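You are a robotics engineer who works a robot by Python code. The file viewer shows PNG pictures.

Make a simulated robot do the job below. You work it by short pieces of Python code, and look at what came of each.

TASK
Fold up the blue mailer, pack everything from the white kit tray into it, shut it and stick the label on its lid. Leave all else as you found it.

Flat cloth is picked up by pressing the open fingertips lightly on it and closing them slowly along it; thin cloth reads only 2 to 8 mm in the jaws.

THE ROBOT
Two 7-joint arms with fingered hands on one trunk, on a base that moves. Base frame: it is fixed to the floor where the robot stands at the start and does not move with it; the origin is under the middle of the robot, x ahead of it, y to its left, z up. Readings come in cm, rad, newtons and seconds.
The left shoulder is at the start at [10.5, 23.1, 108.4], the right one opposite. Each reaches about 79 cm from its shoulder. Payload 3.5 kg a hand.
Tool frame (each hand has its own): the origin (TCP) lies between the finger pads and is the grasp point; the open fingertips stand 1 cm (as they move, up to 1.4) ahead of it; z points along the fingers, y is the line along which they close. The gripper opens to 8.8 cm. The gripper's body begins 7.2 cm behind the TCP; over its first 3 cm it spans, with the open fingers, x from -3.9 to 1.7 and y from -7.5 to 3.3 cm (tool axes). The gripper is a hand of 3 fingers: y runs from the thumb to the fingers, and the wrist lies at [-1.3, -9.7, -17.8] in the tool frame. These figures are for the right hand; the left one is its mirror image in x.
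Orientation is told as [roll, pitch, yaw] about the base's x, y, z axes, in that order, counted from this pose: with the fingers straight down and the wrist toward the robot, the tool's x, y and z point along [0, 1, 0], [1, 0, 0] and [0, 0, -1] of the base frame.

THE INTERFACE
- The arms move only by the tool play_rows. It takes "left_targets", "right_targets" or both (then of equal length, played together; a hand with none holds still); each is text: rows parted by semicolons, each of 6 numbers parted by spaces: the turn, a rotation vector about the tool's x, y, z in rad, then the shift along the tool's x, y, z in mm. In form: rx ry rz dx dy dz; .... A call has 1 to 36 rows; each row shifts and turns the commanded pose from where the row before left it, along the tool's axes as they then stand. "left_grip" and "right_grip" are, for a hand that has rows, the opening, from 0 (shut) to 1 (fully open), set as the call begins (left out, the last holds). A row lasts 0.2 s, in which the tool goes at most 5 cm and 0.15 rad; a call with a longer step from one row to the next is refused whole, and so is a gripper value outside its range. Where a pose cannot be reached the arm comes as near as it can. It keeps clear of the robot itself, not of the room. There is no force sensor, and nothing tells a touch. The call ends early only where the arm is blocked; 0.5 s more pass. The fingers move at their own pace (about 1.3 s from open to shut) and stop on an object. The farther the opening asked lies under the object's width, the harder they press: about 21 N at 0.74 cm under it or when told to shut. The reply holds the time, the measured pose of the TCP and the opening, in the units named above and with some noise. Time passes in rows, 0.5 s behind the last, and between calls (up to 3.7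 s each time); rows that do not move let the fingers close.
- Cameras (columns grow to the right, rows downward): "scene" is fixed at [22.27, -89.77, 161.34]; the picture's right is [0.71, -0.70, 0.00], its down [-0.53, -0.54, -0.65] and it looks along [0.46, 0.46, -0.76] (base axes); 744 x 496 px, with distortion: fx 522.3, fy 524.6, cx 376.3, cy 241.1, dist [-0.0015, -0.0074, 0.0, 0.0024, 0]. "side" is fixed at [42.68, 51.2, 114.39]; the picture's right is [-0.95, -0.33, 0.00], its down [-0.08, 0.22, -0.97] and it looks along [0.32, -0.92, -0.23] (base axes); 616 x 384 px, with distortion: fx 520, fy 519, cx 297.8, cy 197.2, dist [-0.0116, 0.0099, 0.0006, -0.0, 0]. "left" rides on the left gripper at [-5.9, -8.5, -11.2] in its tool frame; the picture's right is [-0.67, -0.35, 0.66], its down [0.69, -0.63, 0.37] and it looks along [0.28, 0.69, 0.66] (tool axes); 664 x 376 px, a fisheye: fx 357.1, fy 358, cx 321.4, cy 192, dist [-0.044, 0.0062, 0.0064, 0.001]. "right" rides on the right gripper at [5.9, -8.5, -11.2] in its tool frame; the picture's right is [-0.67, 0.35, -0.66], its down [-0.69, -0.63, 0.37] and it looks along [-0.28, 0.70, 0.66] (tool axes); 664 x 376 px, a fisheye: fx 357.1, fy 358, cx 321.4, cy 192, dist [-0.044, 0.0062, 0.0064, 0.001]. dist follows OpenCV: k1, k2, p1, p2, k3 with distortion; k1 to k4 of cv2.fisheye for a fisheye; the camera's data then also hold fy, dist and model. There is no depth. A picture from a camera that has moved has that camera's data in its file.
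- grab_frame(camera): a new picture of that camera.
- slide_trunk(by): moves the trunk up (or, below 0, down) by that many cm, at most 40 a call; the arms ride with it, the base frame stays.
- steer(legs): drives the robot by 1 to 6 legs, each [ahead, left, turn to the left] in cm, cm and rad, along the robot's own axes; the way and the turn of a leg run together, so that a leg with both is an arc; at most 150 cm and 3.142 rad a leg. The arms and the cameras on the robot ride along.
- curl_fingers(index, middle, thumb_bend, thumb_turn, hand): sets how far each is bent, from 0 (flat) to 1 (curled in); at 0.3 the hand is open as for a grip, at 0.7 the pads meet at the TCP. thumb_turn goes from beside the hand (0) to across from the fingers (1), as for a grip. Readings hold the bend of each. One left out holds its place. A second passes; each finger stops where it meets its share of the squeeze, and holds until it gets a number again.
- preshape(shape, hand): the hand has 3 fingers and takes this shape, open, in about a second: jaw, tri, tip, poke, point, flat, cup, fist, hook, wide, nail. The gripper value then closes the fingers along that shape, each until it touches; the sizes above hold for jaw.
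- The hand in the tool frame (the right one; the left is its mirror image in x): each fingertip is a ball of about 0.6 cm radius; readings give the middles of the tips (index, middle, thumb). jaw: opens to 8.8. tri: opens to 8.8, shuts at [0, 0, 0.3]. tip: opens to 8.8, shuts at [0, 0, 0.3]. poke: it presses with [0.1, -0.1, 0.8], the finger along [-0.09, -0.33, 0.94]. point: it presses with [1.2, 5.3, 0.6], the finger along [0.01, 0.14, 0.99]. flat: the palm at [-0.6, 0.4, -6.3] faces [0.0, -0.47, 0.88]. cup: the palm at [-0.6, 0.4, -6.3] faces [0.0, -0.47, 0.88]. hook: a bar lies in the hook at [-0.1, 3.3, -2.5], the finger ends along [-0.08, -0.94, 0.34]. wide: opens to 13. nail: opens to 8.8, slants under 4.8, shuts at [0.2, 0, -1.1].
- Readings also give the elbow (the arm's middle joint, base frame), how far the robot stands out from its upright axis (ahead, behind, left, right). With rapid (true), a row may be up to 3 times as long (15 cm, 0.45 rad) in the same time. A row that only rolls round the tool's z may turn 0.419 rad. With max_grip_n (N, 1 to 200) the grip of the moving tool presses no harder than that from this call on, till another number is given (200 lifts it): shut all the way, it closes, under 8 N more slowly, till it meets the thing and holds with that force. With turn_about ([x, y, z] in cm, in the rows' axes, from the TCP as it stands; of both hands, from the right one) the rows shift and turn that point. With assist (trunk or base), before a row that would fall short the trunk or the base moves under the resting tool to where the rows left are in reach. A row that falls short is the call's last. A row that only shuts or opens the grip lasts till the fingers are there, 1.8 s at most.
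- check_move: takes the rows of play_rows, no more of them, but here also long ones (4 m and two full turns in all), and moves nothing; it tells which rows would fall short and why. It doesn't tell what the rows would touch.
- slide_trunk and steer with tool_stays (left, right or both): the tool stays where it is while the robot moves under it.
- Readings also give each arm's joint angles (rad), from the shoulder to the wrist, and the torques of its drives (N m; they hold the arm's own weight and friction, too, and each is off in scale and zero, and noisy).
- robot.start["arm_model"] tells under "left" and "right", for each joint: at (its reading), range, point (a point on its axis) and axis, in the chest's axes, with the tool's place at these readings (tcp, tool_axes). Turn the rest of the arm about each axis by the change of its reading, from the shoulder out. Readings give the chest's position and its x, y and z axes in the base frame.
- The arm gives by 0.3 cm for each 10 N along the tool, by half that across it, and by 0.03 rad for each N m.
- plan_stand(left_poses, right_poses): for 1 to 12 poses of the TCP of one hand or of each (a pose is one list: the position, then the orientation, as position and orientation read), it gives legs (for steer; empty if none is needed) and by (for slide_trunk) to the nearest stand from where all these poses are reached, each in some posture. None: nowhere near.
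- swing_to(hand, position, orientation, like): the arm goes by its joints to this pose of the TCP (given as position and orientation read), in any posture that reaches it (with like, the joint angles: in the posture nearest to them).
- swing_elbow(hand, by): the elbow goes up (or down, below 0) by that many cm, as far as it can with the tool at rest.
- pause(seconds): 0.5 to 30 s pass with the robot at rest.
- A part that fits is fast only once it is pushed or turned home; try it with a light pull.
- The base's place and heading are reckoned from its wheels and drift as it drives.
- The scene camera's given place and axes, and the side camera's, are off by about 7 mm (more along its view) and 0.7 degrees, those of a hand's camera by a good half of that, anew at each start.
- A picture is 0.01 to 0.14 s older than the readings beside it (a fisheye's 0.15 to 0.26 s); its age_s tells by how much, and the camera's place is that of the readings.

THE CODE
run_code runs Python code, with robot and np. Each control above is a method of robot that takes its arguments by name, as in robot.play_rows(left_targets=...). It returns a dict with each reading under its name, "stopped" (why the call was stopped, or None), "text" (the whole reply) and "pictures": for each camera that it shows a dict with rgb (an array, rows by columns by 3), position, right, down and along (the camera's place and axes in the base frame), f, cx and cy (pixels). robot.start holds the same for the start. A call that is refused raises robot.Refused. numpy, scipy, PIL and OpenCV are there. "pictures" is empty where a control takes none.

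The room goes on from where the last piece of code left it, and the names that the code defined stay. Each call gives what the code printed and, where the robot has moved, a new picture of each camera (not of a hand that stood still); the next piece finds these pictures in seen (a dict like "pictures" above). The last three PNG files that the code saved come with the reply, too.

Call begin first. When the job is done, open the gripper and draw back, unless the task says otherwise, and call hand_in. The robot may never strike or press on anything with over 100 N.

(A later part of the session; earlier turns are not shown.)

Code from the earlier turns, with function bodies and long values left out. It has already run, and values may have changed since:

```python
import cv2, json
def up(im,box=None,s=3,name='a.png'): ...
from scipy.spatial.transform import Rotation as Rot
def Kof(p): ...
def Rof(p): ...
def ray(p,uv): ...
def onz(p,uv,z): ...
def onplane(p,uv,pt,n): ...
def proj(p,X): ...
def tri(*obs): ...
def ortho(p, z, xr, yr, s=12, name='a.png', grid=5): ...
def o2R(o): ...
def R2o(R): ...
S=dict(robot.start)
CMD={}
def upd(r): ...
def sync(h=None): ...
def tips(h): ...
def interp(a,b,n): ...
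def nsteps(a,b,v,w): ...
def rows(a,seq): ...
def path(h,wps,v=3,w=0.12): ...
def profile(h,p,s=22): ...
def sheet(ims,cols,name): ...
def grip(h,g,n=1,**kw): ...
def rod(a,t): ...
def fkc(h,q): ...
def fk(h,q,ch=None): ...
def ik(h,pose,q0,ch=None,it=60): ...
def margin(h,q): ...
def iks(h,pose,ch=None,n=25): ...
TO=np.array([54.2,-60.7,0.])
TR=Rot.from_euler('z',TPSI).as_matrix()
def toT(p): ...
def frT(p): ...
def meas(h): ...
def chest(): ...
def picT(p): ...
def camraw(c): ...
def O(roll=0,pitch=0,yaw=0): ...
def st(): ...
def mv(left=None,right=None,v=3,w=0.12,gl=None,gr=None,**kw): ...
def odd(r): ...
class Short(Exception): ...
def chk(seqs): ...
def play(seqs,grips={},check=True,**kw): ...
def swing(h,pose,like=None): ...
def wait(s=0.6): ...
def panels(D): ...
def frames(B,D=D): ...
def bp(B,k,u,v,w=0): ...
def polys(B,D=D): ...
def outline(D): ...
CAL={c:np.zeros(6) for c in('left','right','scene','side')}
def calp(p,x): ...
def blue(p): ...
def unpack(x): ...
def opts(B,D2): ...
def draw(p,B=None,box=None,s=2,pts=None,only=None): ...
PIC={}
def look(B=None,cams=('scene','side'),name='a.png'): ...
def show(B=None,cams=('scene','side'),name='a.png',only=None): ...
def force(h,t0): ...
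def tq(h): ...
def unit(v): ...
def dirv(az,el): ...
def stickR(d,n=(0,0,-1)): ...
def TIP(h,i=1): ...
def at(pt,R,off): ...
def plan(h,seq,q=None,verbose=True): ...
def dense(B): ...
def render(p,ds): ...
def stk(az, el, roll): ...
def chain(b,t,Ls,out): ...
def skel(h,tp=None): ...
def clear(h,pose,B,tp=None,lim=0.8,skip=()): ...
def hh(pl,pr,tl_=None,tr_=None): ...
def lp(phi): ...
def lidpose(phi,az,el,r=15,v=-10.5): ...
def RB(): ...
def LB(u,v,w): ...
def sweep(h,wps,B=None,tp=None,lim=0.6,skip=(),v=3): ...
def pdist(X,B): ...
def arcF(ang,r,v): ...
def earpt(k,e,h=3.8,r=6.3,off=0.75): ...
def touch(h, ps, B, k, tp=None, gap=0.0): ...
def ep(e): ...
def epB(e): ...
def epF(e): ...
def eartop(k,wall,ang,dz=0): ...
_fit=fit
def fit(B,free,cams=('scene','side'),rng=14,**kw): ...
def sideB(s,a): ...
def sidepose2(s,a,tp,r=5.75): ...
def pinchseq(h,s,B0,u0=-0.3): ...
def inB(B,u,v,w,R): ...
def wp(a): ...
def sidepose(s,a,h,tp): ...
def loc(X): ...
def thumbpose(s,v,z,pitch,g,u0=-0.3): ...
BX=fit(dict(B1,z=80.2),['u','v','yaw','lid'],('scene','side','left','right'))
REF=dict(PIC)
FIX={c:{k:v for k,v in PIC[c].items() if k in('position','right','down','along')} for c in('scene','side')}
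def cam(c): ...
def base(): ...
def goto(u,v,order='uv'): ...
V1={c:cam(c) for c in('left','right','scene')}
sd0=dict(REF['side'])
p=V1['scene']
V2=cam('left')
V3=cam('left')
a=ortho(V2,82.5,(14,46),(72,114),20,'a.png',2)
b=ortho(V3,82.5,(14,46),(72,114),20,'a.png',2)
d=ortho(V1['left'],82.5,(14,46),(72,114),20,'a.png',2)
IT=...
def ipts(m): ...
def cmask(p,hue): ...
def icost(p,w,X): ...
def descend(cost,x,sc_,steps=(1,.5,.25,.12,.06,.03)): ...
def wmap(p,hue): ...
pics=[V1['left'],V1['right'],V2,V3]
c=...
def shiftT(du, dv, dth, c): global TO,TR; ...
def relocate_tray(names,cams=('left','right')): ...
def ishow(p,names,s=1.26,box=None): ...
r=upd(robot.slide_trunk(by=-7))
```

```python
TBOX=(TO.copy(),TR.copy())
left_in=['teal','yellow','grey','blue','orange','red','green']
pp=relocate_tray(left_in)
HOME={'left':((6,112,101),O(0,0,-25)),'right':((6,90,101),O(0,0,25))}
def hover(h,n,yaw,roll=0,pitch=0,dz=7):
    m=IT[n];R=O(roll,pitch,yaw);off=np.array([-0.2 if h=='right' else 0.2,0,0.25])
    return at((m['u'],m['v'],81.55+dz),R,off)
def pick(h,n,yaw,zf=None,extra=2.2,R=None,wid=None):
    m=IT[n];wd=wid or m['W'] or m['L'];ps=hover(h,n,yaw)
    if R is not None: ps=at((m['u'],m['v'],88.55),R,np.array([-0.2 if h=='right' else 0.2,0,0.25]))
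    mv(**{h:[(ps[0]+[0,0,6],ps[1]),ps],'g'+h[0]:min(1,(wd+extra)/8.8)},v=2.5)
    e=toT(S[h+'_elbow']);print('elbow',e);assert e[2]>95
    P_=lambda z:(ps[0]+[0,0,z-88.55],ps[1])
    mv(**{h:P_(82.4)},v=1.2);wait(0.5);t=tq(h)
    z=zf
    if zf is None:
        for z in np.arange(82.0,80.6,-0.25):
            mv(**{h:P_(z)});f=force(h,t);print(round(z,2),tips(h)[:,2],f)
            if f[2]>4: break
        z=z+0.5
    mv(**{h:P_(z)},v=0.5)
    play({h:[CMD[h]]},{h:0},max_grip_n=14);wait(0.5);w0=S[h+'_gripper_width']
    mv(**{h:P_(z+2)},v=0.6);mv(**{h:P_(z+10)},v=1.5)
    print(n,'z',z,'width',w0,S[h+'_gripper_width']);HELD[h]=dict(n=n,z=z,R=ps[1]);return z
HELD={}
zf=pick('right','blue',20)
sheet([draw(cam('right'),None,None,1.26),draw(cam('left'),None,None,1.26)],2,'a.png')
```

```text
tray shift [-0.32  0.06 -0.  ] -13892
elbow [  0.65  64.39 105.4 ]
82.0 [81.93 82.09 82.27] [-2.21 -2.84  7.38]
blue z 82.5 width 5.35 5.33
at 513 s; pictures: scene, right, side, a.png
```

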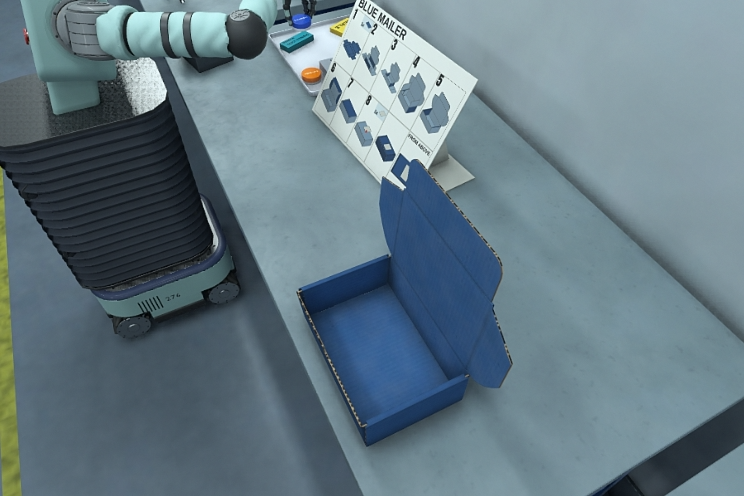

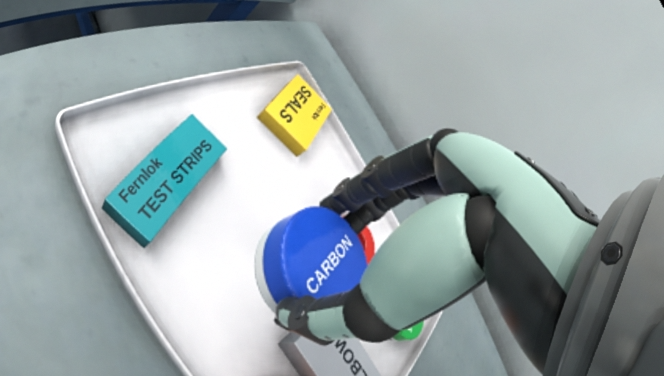

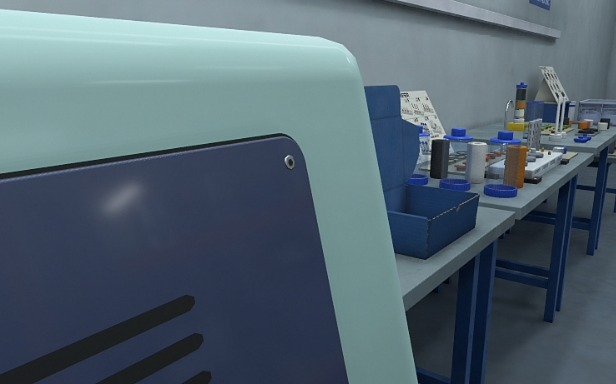

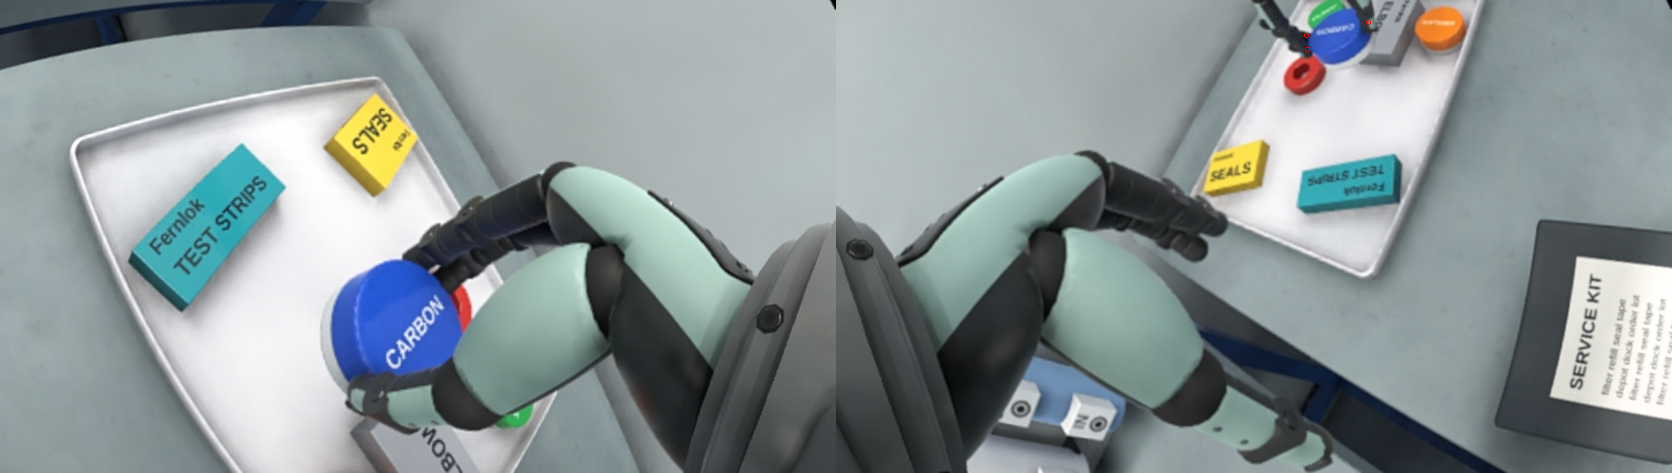

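```python
h='right';ps=hover(h,'blue',20);P_=lambda z:(ps[0]+[0,0,z-88.55],ps[1])
mv(right=P_(84),v=1.5);mv(right=P_(82.5),v=0.5)
play({h:[CMD[h]]},{h:0.76},max_grip_n=200);wait(0.5);t=tq(h)
for z in [82.2,81.9,81.6,81.3,81.0]:
    mv(right=P_(z));wait(0.5);f=force(h,t);lag=meas(h)[0][2]-CMD[h][0][2];print(z,tips(h)[:,2],f,round(lag,2))
    if f[2]>7 and lag>0.25: break
```

```text
82.2 [81.83 81.92 81.98] [ 0.03 -0.09  0.27] -0.1
81.9 [81.55 81.64 81.7 ] [-0.   -0.2   0.21] -0.08
81.6 [81.1  81.19 81.25] [ 0.62  0.76 -0.62] -0.23
81.3 [81.15 80.98 81.04] [ 0.24 -0.03  0.04] -0.14
81.0 [80.99 81.03 80.99] [-0.03 -1.54  4.16] 0.07
at 524 s; pictures: scene, right, side
```

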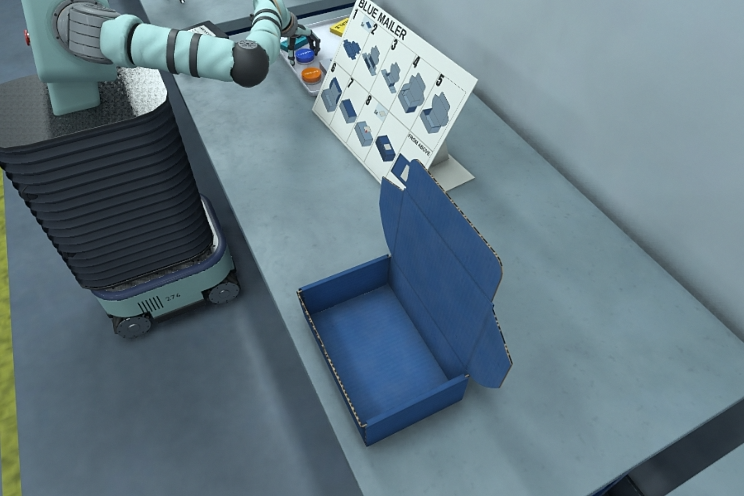

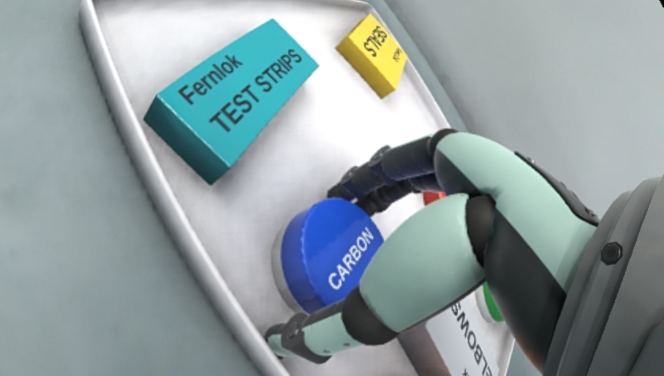

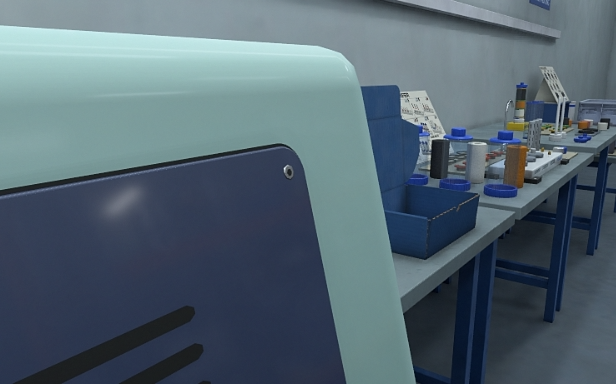

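```python
z=82.25
mv(right=P_(z),v=0.5);play({h:[CMD[h]]},{h:0},max_grip_n=14);wait(0.5)
mv(right=P_(z+2),v=0.6);mv(right=P_(z+11),v=1.5);HELD[h]=dict(n='blue',z=z,R=ps[1]);print(S['right_gripper_width'])
mv(right=((6,84,101),O(0,0,30)),v=2.5)
pick('left','teal',-68.2,zf=81.7,extra=1.8)
mv(left=((6,114,101),O(0,0,-40)),v=2.5)
sheet([draw(cam('left'),None,None,1.26),draw(cam('right'),None,None,1.26)],2,'a.png');print(S['left_gripper_width'],S['right_gripper_width'])
```

```text
4.5
elbow [  3.11 134.21 101.87]
teal z 81.7 width 3.41 3.39
3.32 4.51
at 546 s; pictures: scene, right, left, side, a.png
```

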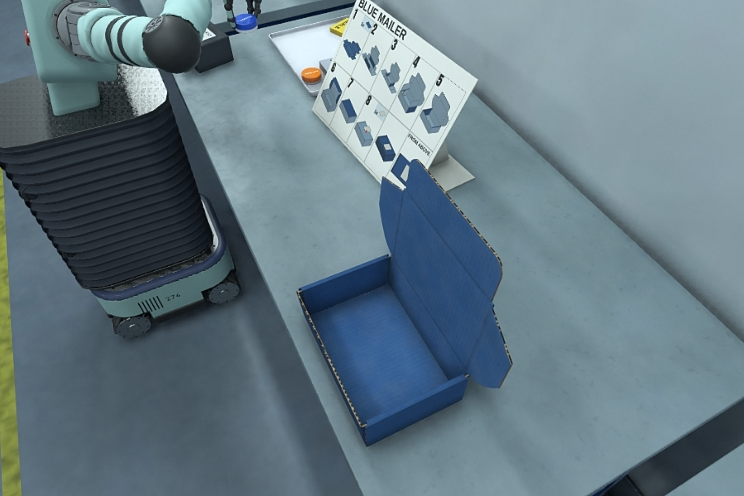

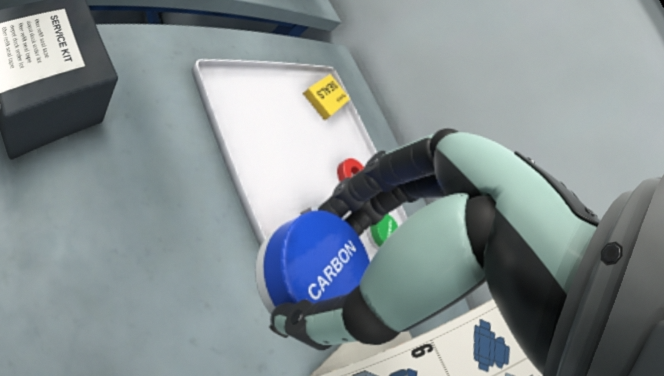

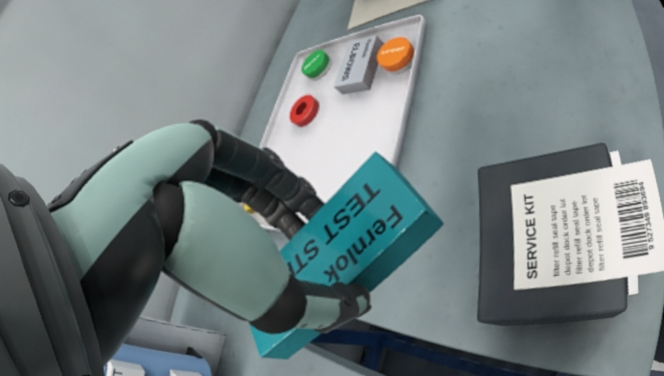

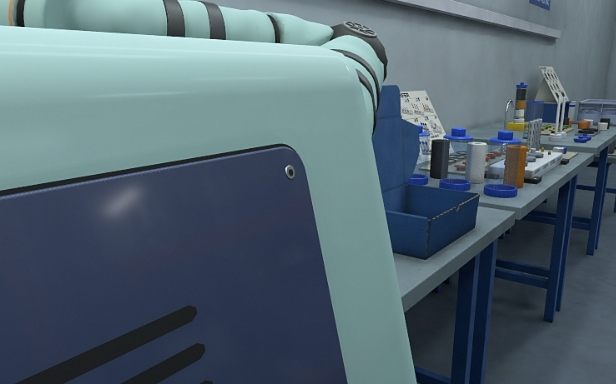

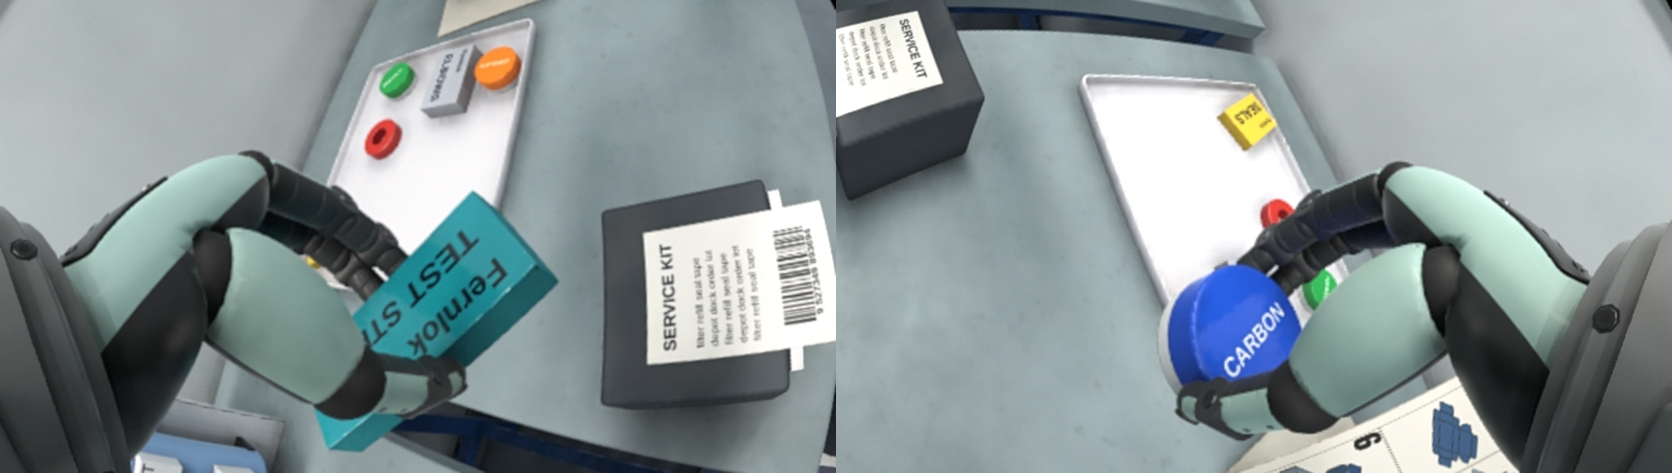

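```python
def relocate_box():
    look(None,('scene','side','left','right'))
    b=BX
    bh=_fit(b,['u','v','yaw'],('left','right'),steps=[2,1,.5,.25,.12,.06])
    shiftT(bh['u']-b['u'],bh['v']-b['v'],np.radians(bh['yaw']-b['yaw']),(b['u'],b['v']))
    look(BX,('scene','side','left','right'))
def to_box():
    r=upd(robot.slide_trunk(by=float(118-chest()[0][2])));sync()
    goto(-51,2,'uv')
    mv(left=((-10,24,103),O(0,10,-50)),right=((-10,-19,103),O(0,10,50)));wait()
    relocate_box();print(base(),S['left_gripper_width'],S['right_gripper_width'])
left_in.remove('teal');left_in.remove('blue')
to_box()
```

```text
base [-51.11   3.92   0.  ]
{'u': 0.44, 'v': 2.63, 'yaw': -0.86}
(np.float64(-51.85897953370158), np.float64(3.7731449472649725), np.float64(0.0036943951023931665)) 3.34 4.54
at 556 s; pictures: scene, right, left, side, a.png
```

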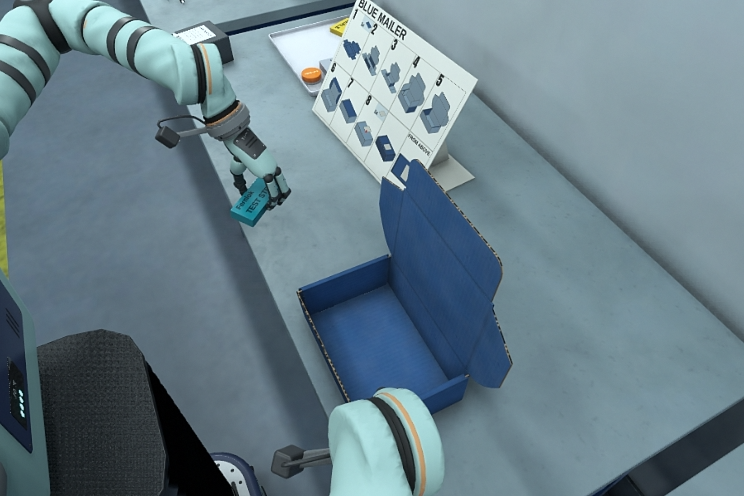

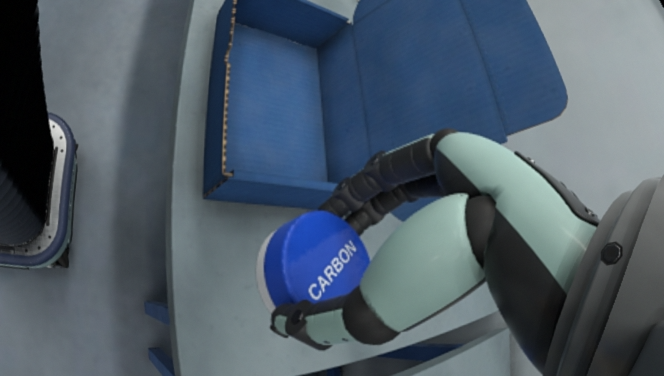

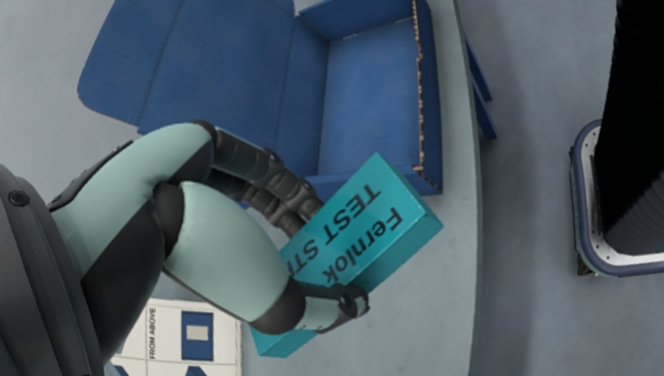

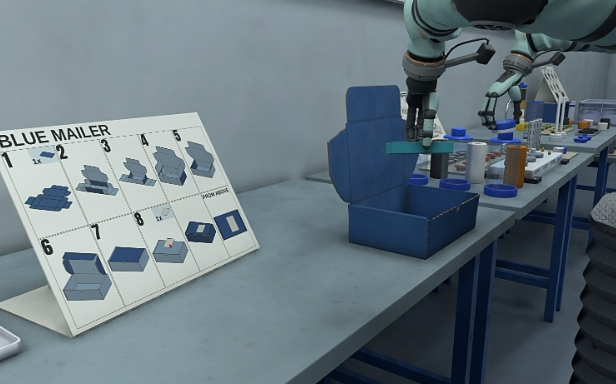

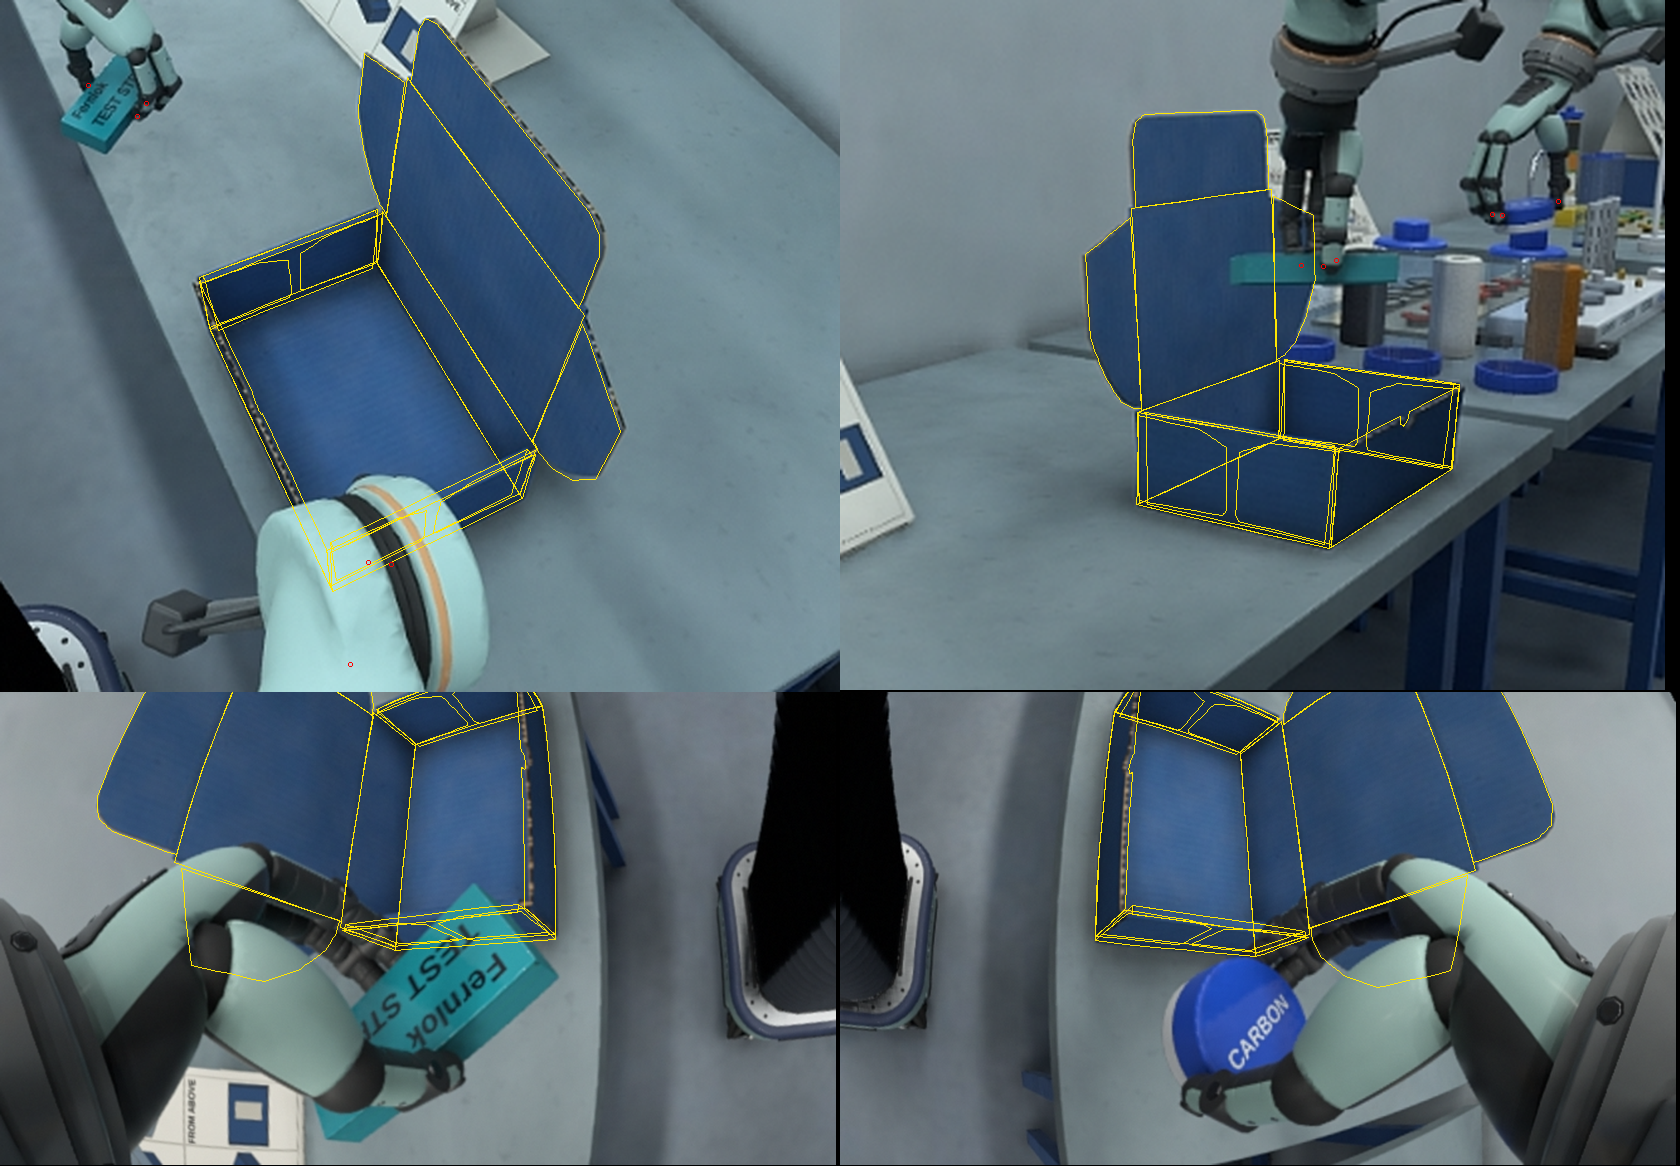

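```python
def place(h,u,v,yaw,zs=80.3,extra=1.2,R=None,wid=None):
    H=HELD[h];m=IT[H['n']];R=RB()@O(0,0,yaw) if R is None else R;off=np.array([-0.2 if h=='right' else 0.2,0,0.25]);c=LB(u,v,0)
    P_=lambda dz:at((c[0],c[1],H['z']+zs-80.35+dz),R,off)
    top=93-(H['z']+zs-80.35)
    print(clear(h,P_(0),BX,lim=0.7,skip=('base','table')))
    mv(**{h:[P_(top+4),P_(top),P_(1.5)]},v=2.5);mv(**{h:P_(0.08)},v=0.4)
    play({h:[CMD[h]]},{h:min(1,((wid or m['W'] or m['L'])+extra)/8.8)},max_grip_n=200);wait(0.5)
    mv(**{h:P_(3)},v=0.8);mv(**{h:P_(top+2)},v=2.5)
    s=1 if h=='left' else -1
    mv(**{h:((-10,2+s*22,103),O(0,10,-s*50))});del HELD[h]
place('left',1.3,7.3,-90)
place('right',-2.6,0.4,80)
wait();draw(cam('scene'),None,(280,230,490,450),4).save('a.png')
```

```text
thumb-iL 0.5
at 579 s; pictures: scene, right, left, side, a.png
```

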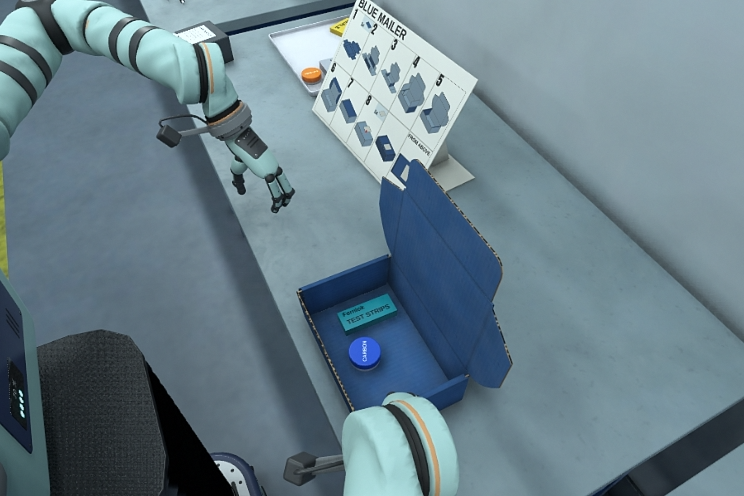

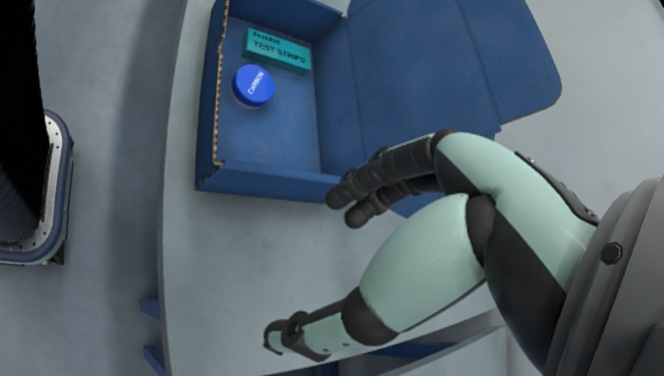

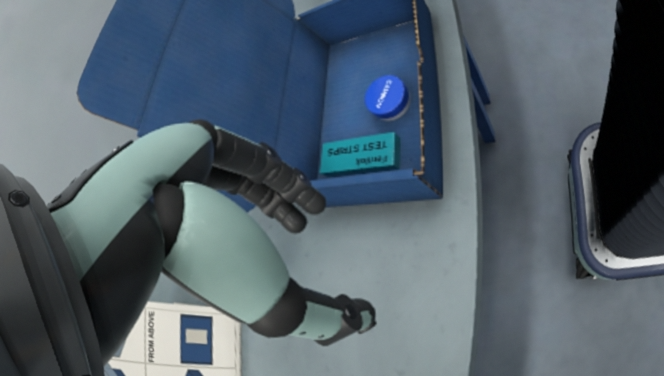

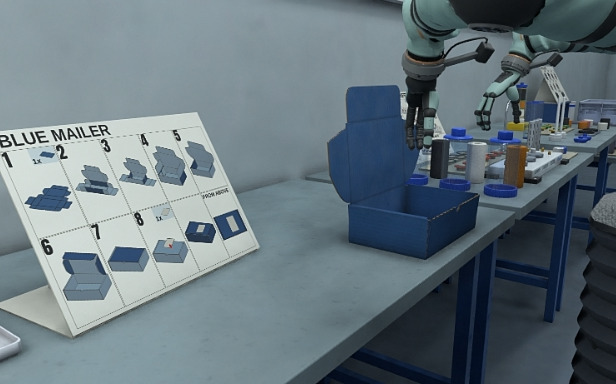

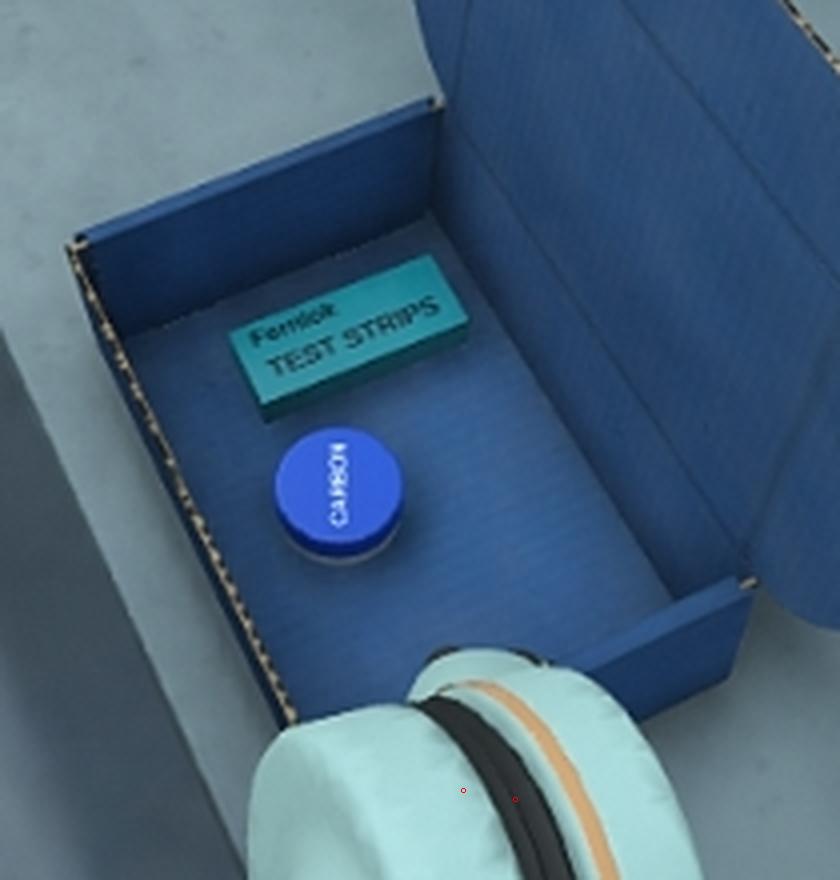

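```python
def to_tray(v=97):
    mv(left=((-10,24,108),O(0,0,-25)),right=((-10,-19,108),O(0,0,25)),gl=1,gr=1)
    goto(-36.5,v,'vu')
    r=upd(robot.slide_trunk(by=float(107-chest()[0][2])));sync()
    mv(left=((12,110,100),O(0,0,-25)),right=((8,84,101),O(0,0,22)));wait()
    pp=relocate_tray(left_in);print(base())
    sheet([ishow(pp['left'],left_in),ishow(pp['right'],left_in)],2,'b.png')
to_tray()
mv(right=((2,70,103),O(0,0,25)))
pick('left','orange',-75,zf=82.2,extra=1.6)
mv(left=((6,116,101),O(0,0,-40)),v=2.5)
```

```text
base [-38.73 100.03   0.02]
tray shift [-1.32 -0.62 -0.  ] -8890
(np.float64(-37.44232417313143), np.float64(100.51233631772038), np.float64(0.019494395102393147))
elbow [  1.46 115.77 102.72]
orange z 82.2 width 4.68 4.62
at 617 s; pictures: scene, right, left, side, b.png
```

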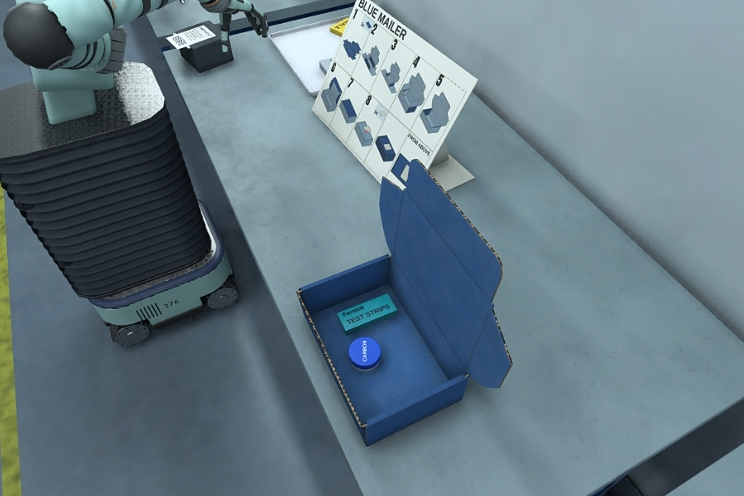

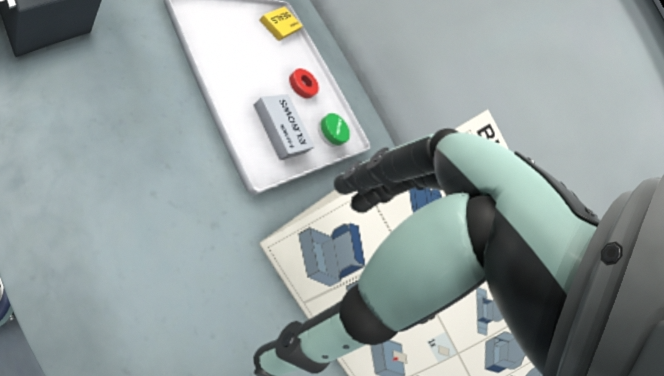

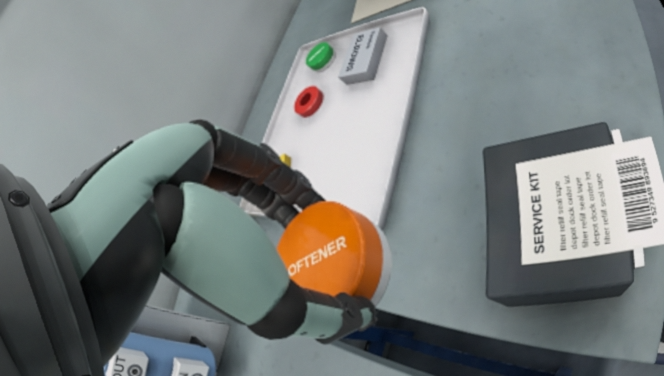

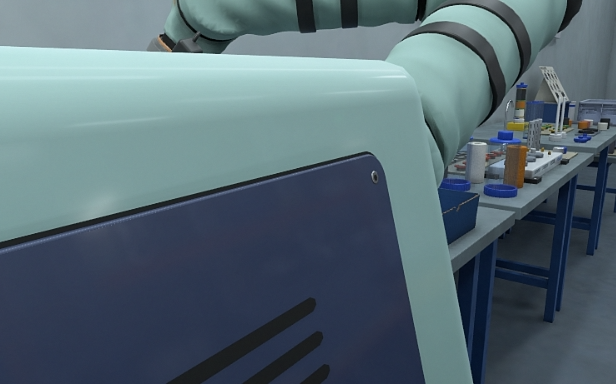

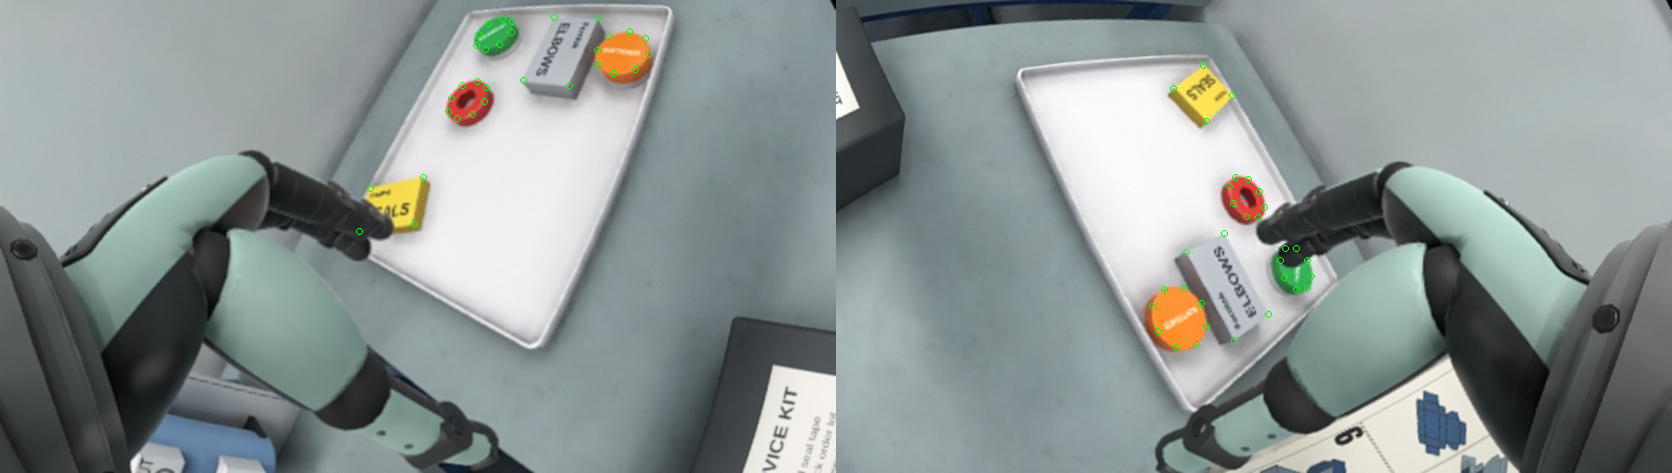

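```python
def goto(u,v,order='uv'):
    for a in order:
        u0,v0,h=base();du,dv=(u-u0,0) if a=='u' else (0,v-v0)
        if abs(du)+abs(dv)<0.8: continue
        r=upd(robot.steer(legs=[[float(du*np.cos(h)+dv*np.sin(h)),float(-du*np.sin(h)+dv*np.cos(h)),0.0]]));sync()
        if r['stopped'] or odd(r): print('steer',r['stopped'],odd(r))
    print('base',np.round(base(),3))
mv(right=((8,84,101),O(0,0,10)))
pick('right','grey',-1,zf=81.75,extra=2)
mv(right=((6,84,101),O(0,0,30)),v=2.5)
assert 4.5<S['right_gripper_width']<6 and S['left_gripper_width']>4
left_in.remove('orange');left_in.remove('grey')
to_box()
```

```text
elbow [ -0.59  62.16 101.34]
grey z 81.75 width 4.84 4.84
base [-51.81   4.09   0.  ]
{'u': -0.43, 'v': 2.07, 'yaw': -1.12}
(np.float64(-51.69712667680594), np.float64(4.269701444635445), np.float64(0.00912664625997156)) 4.5 4.83
at 646 s; pictures: scene, right, left, side, a.png
```

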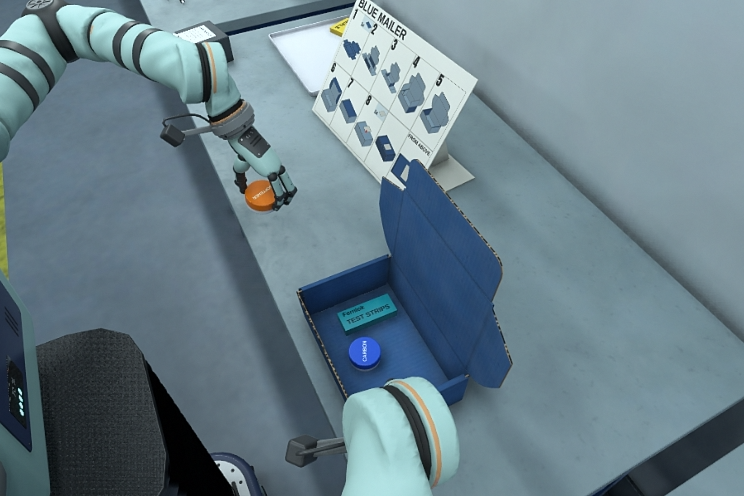

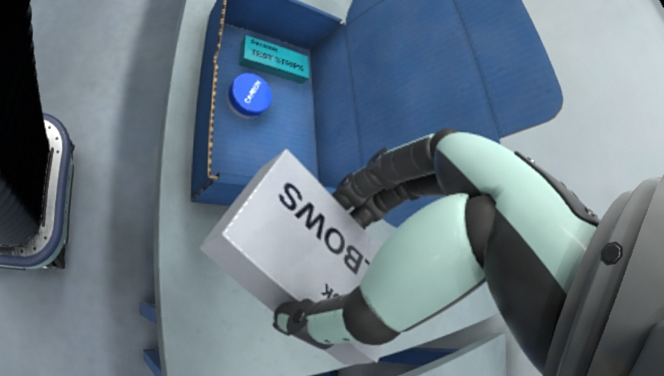

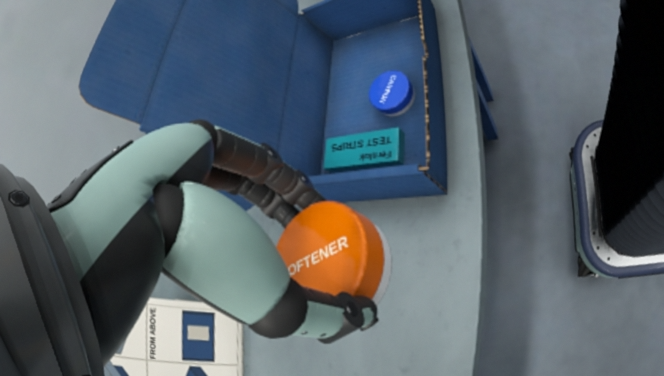

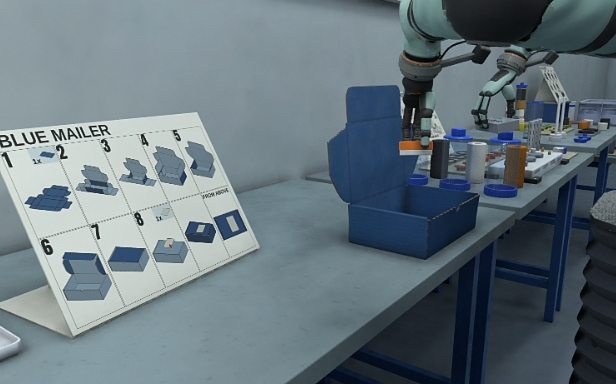

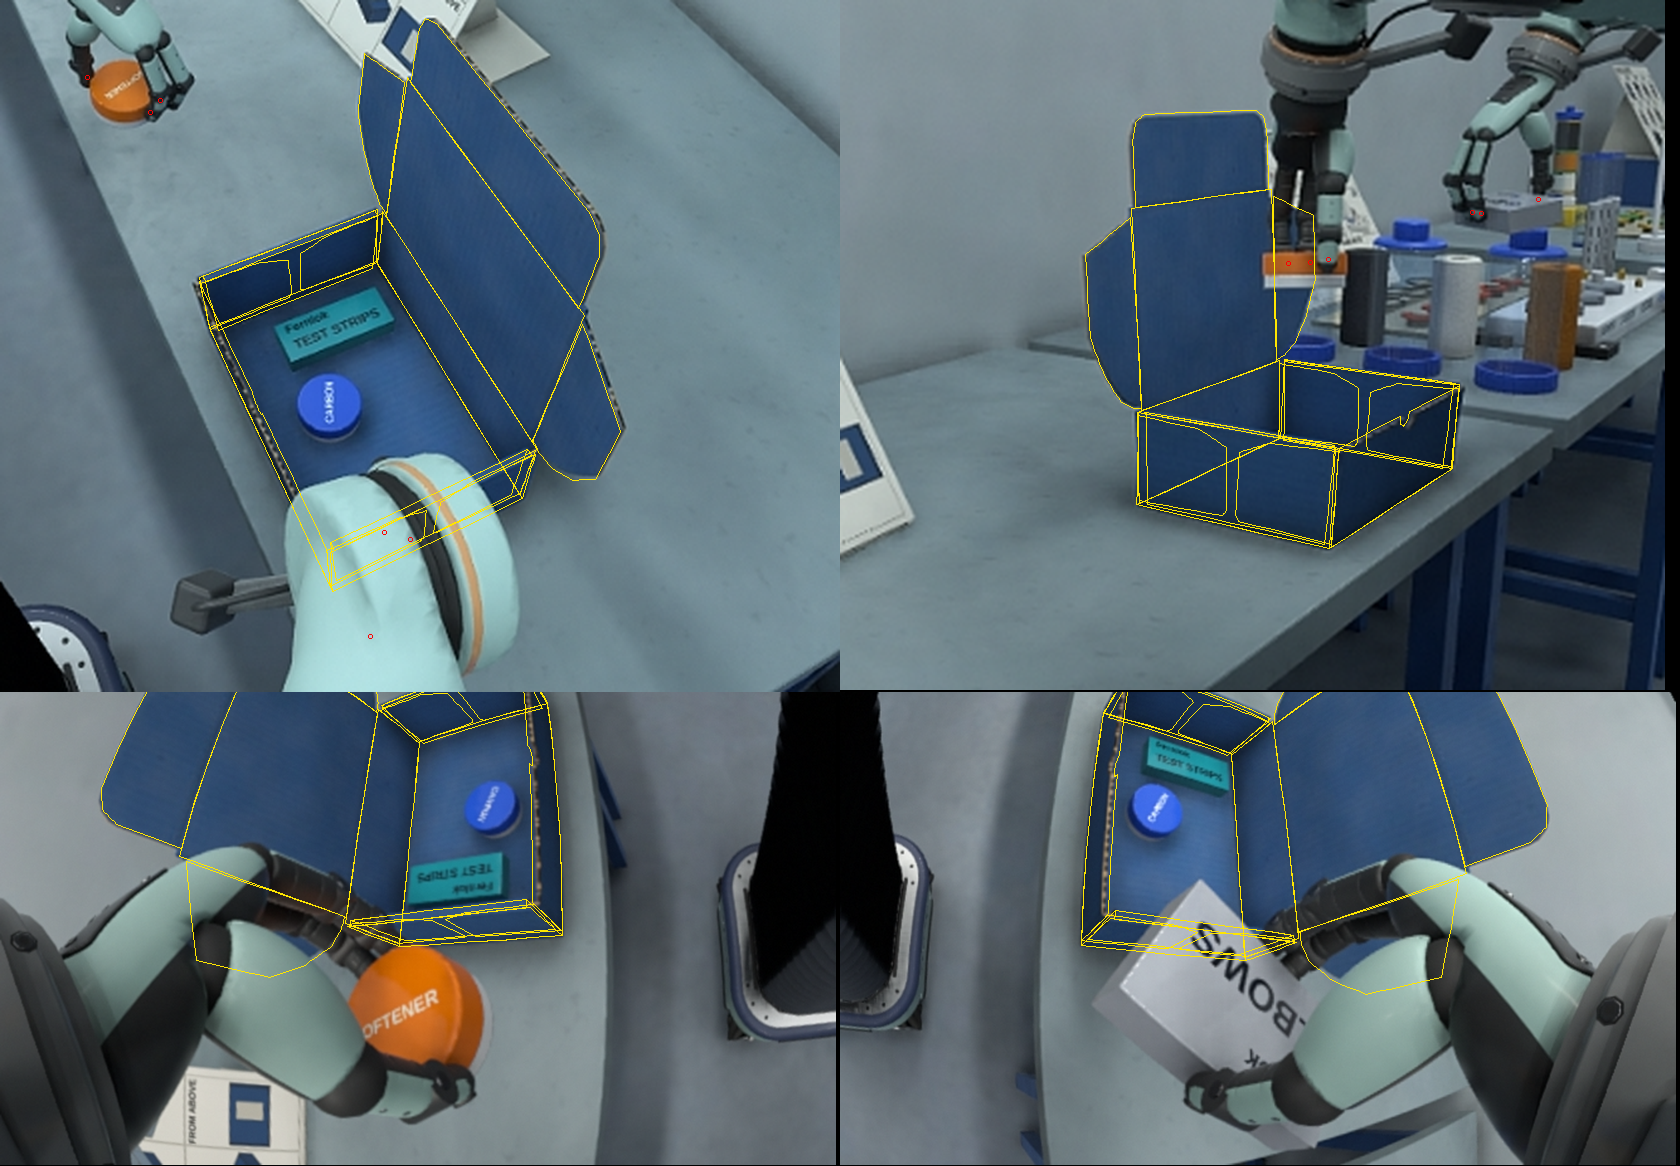

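```python
place('right',1.6,-6.8,88,extra=1.0)
place('left',3.4,0.6,-58,extra=1.0)
wait();draw(cam('scene'),None,(280,230,490,450),3).save('a.png')
to_tray(103)
print(chest()[0])
for nm,hh_,R in[('yellow','left',O(0,0,-67.7)),('yellow','left',O(0,0,22.3)),('yellow','right',O(0,0,22.3)),('red','right',O(0,0,5)),('red','left',O(0,0,-15)),('green','right',O(0,0,-10)),('green','left',O(0,0,-25))]:
    m=IT[nm];ok,t=chk({hh_:path(hh_,[((m['u'],m['v'],92),R),((m['u'],m['v'],81.8),R)])});print(nm,hh_,ok,'' if ok else t[:260])
```

```text
base [-36.64 102.22  -0.04]
tray shift [-0.26 -0.38 -0.  ] -5053
(np.float64(-36.42969197093726), np.float64(102.3736791612702), np.float64(-0.03987335374002837))
[-31.62 101.96 106.35]
yellow left False left hand would fall short: row 9, 10 (row 9: the arm is stretched; short by 0.7 cm and 0.017 rad; the last pose is in reach with the trunk moved by -10.0 cm; with assist the robot looks for a place from which the rows are in reach)
left fingertips at the last
yellow left False left hand would fall short: row 10, 14 (row 10: the arm is stretched; short by 0.9 cm and 0.017 rad; the last pose is in reach with the trunk moved by -5.0 cm; with assist the robot looks for a place from which the rows are in reach)
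left fingertips at the las
yellow right False right hand would fall short: row 13 (row 13: the arm is stretched; short by 2.9 cm and 0.0 rad; the last pose is in reach with the trunk moved by -10.0 cm; with assist the robot looks for a place from which the rows are in reach)
right fingertips at the last p
red right True 
red left False left hand would fall short: row 11 (row 11: the arm is stretched; short by 2.1 cm and 0.017 rad; the last pose is in reach with the trunk moved by -5.0 cm; with assist the robot looks for a place from which the rows are in reach)
left fingertips at the last po
green right True 
green left False left hand would fall short: row 12, 13, 14 (row 12: the arm is stretched; short by 2.6 cm and 0.0 rad; no clear posture reaches the last pose from here; it does with the base 10.0 cm ahead and 0.0 to the left and the trunk moved by -15.0; with assist the robot
at 684 s; pictures: scene, right, left, side, a.png, b.png
```

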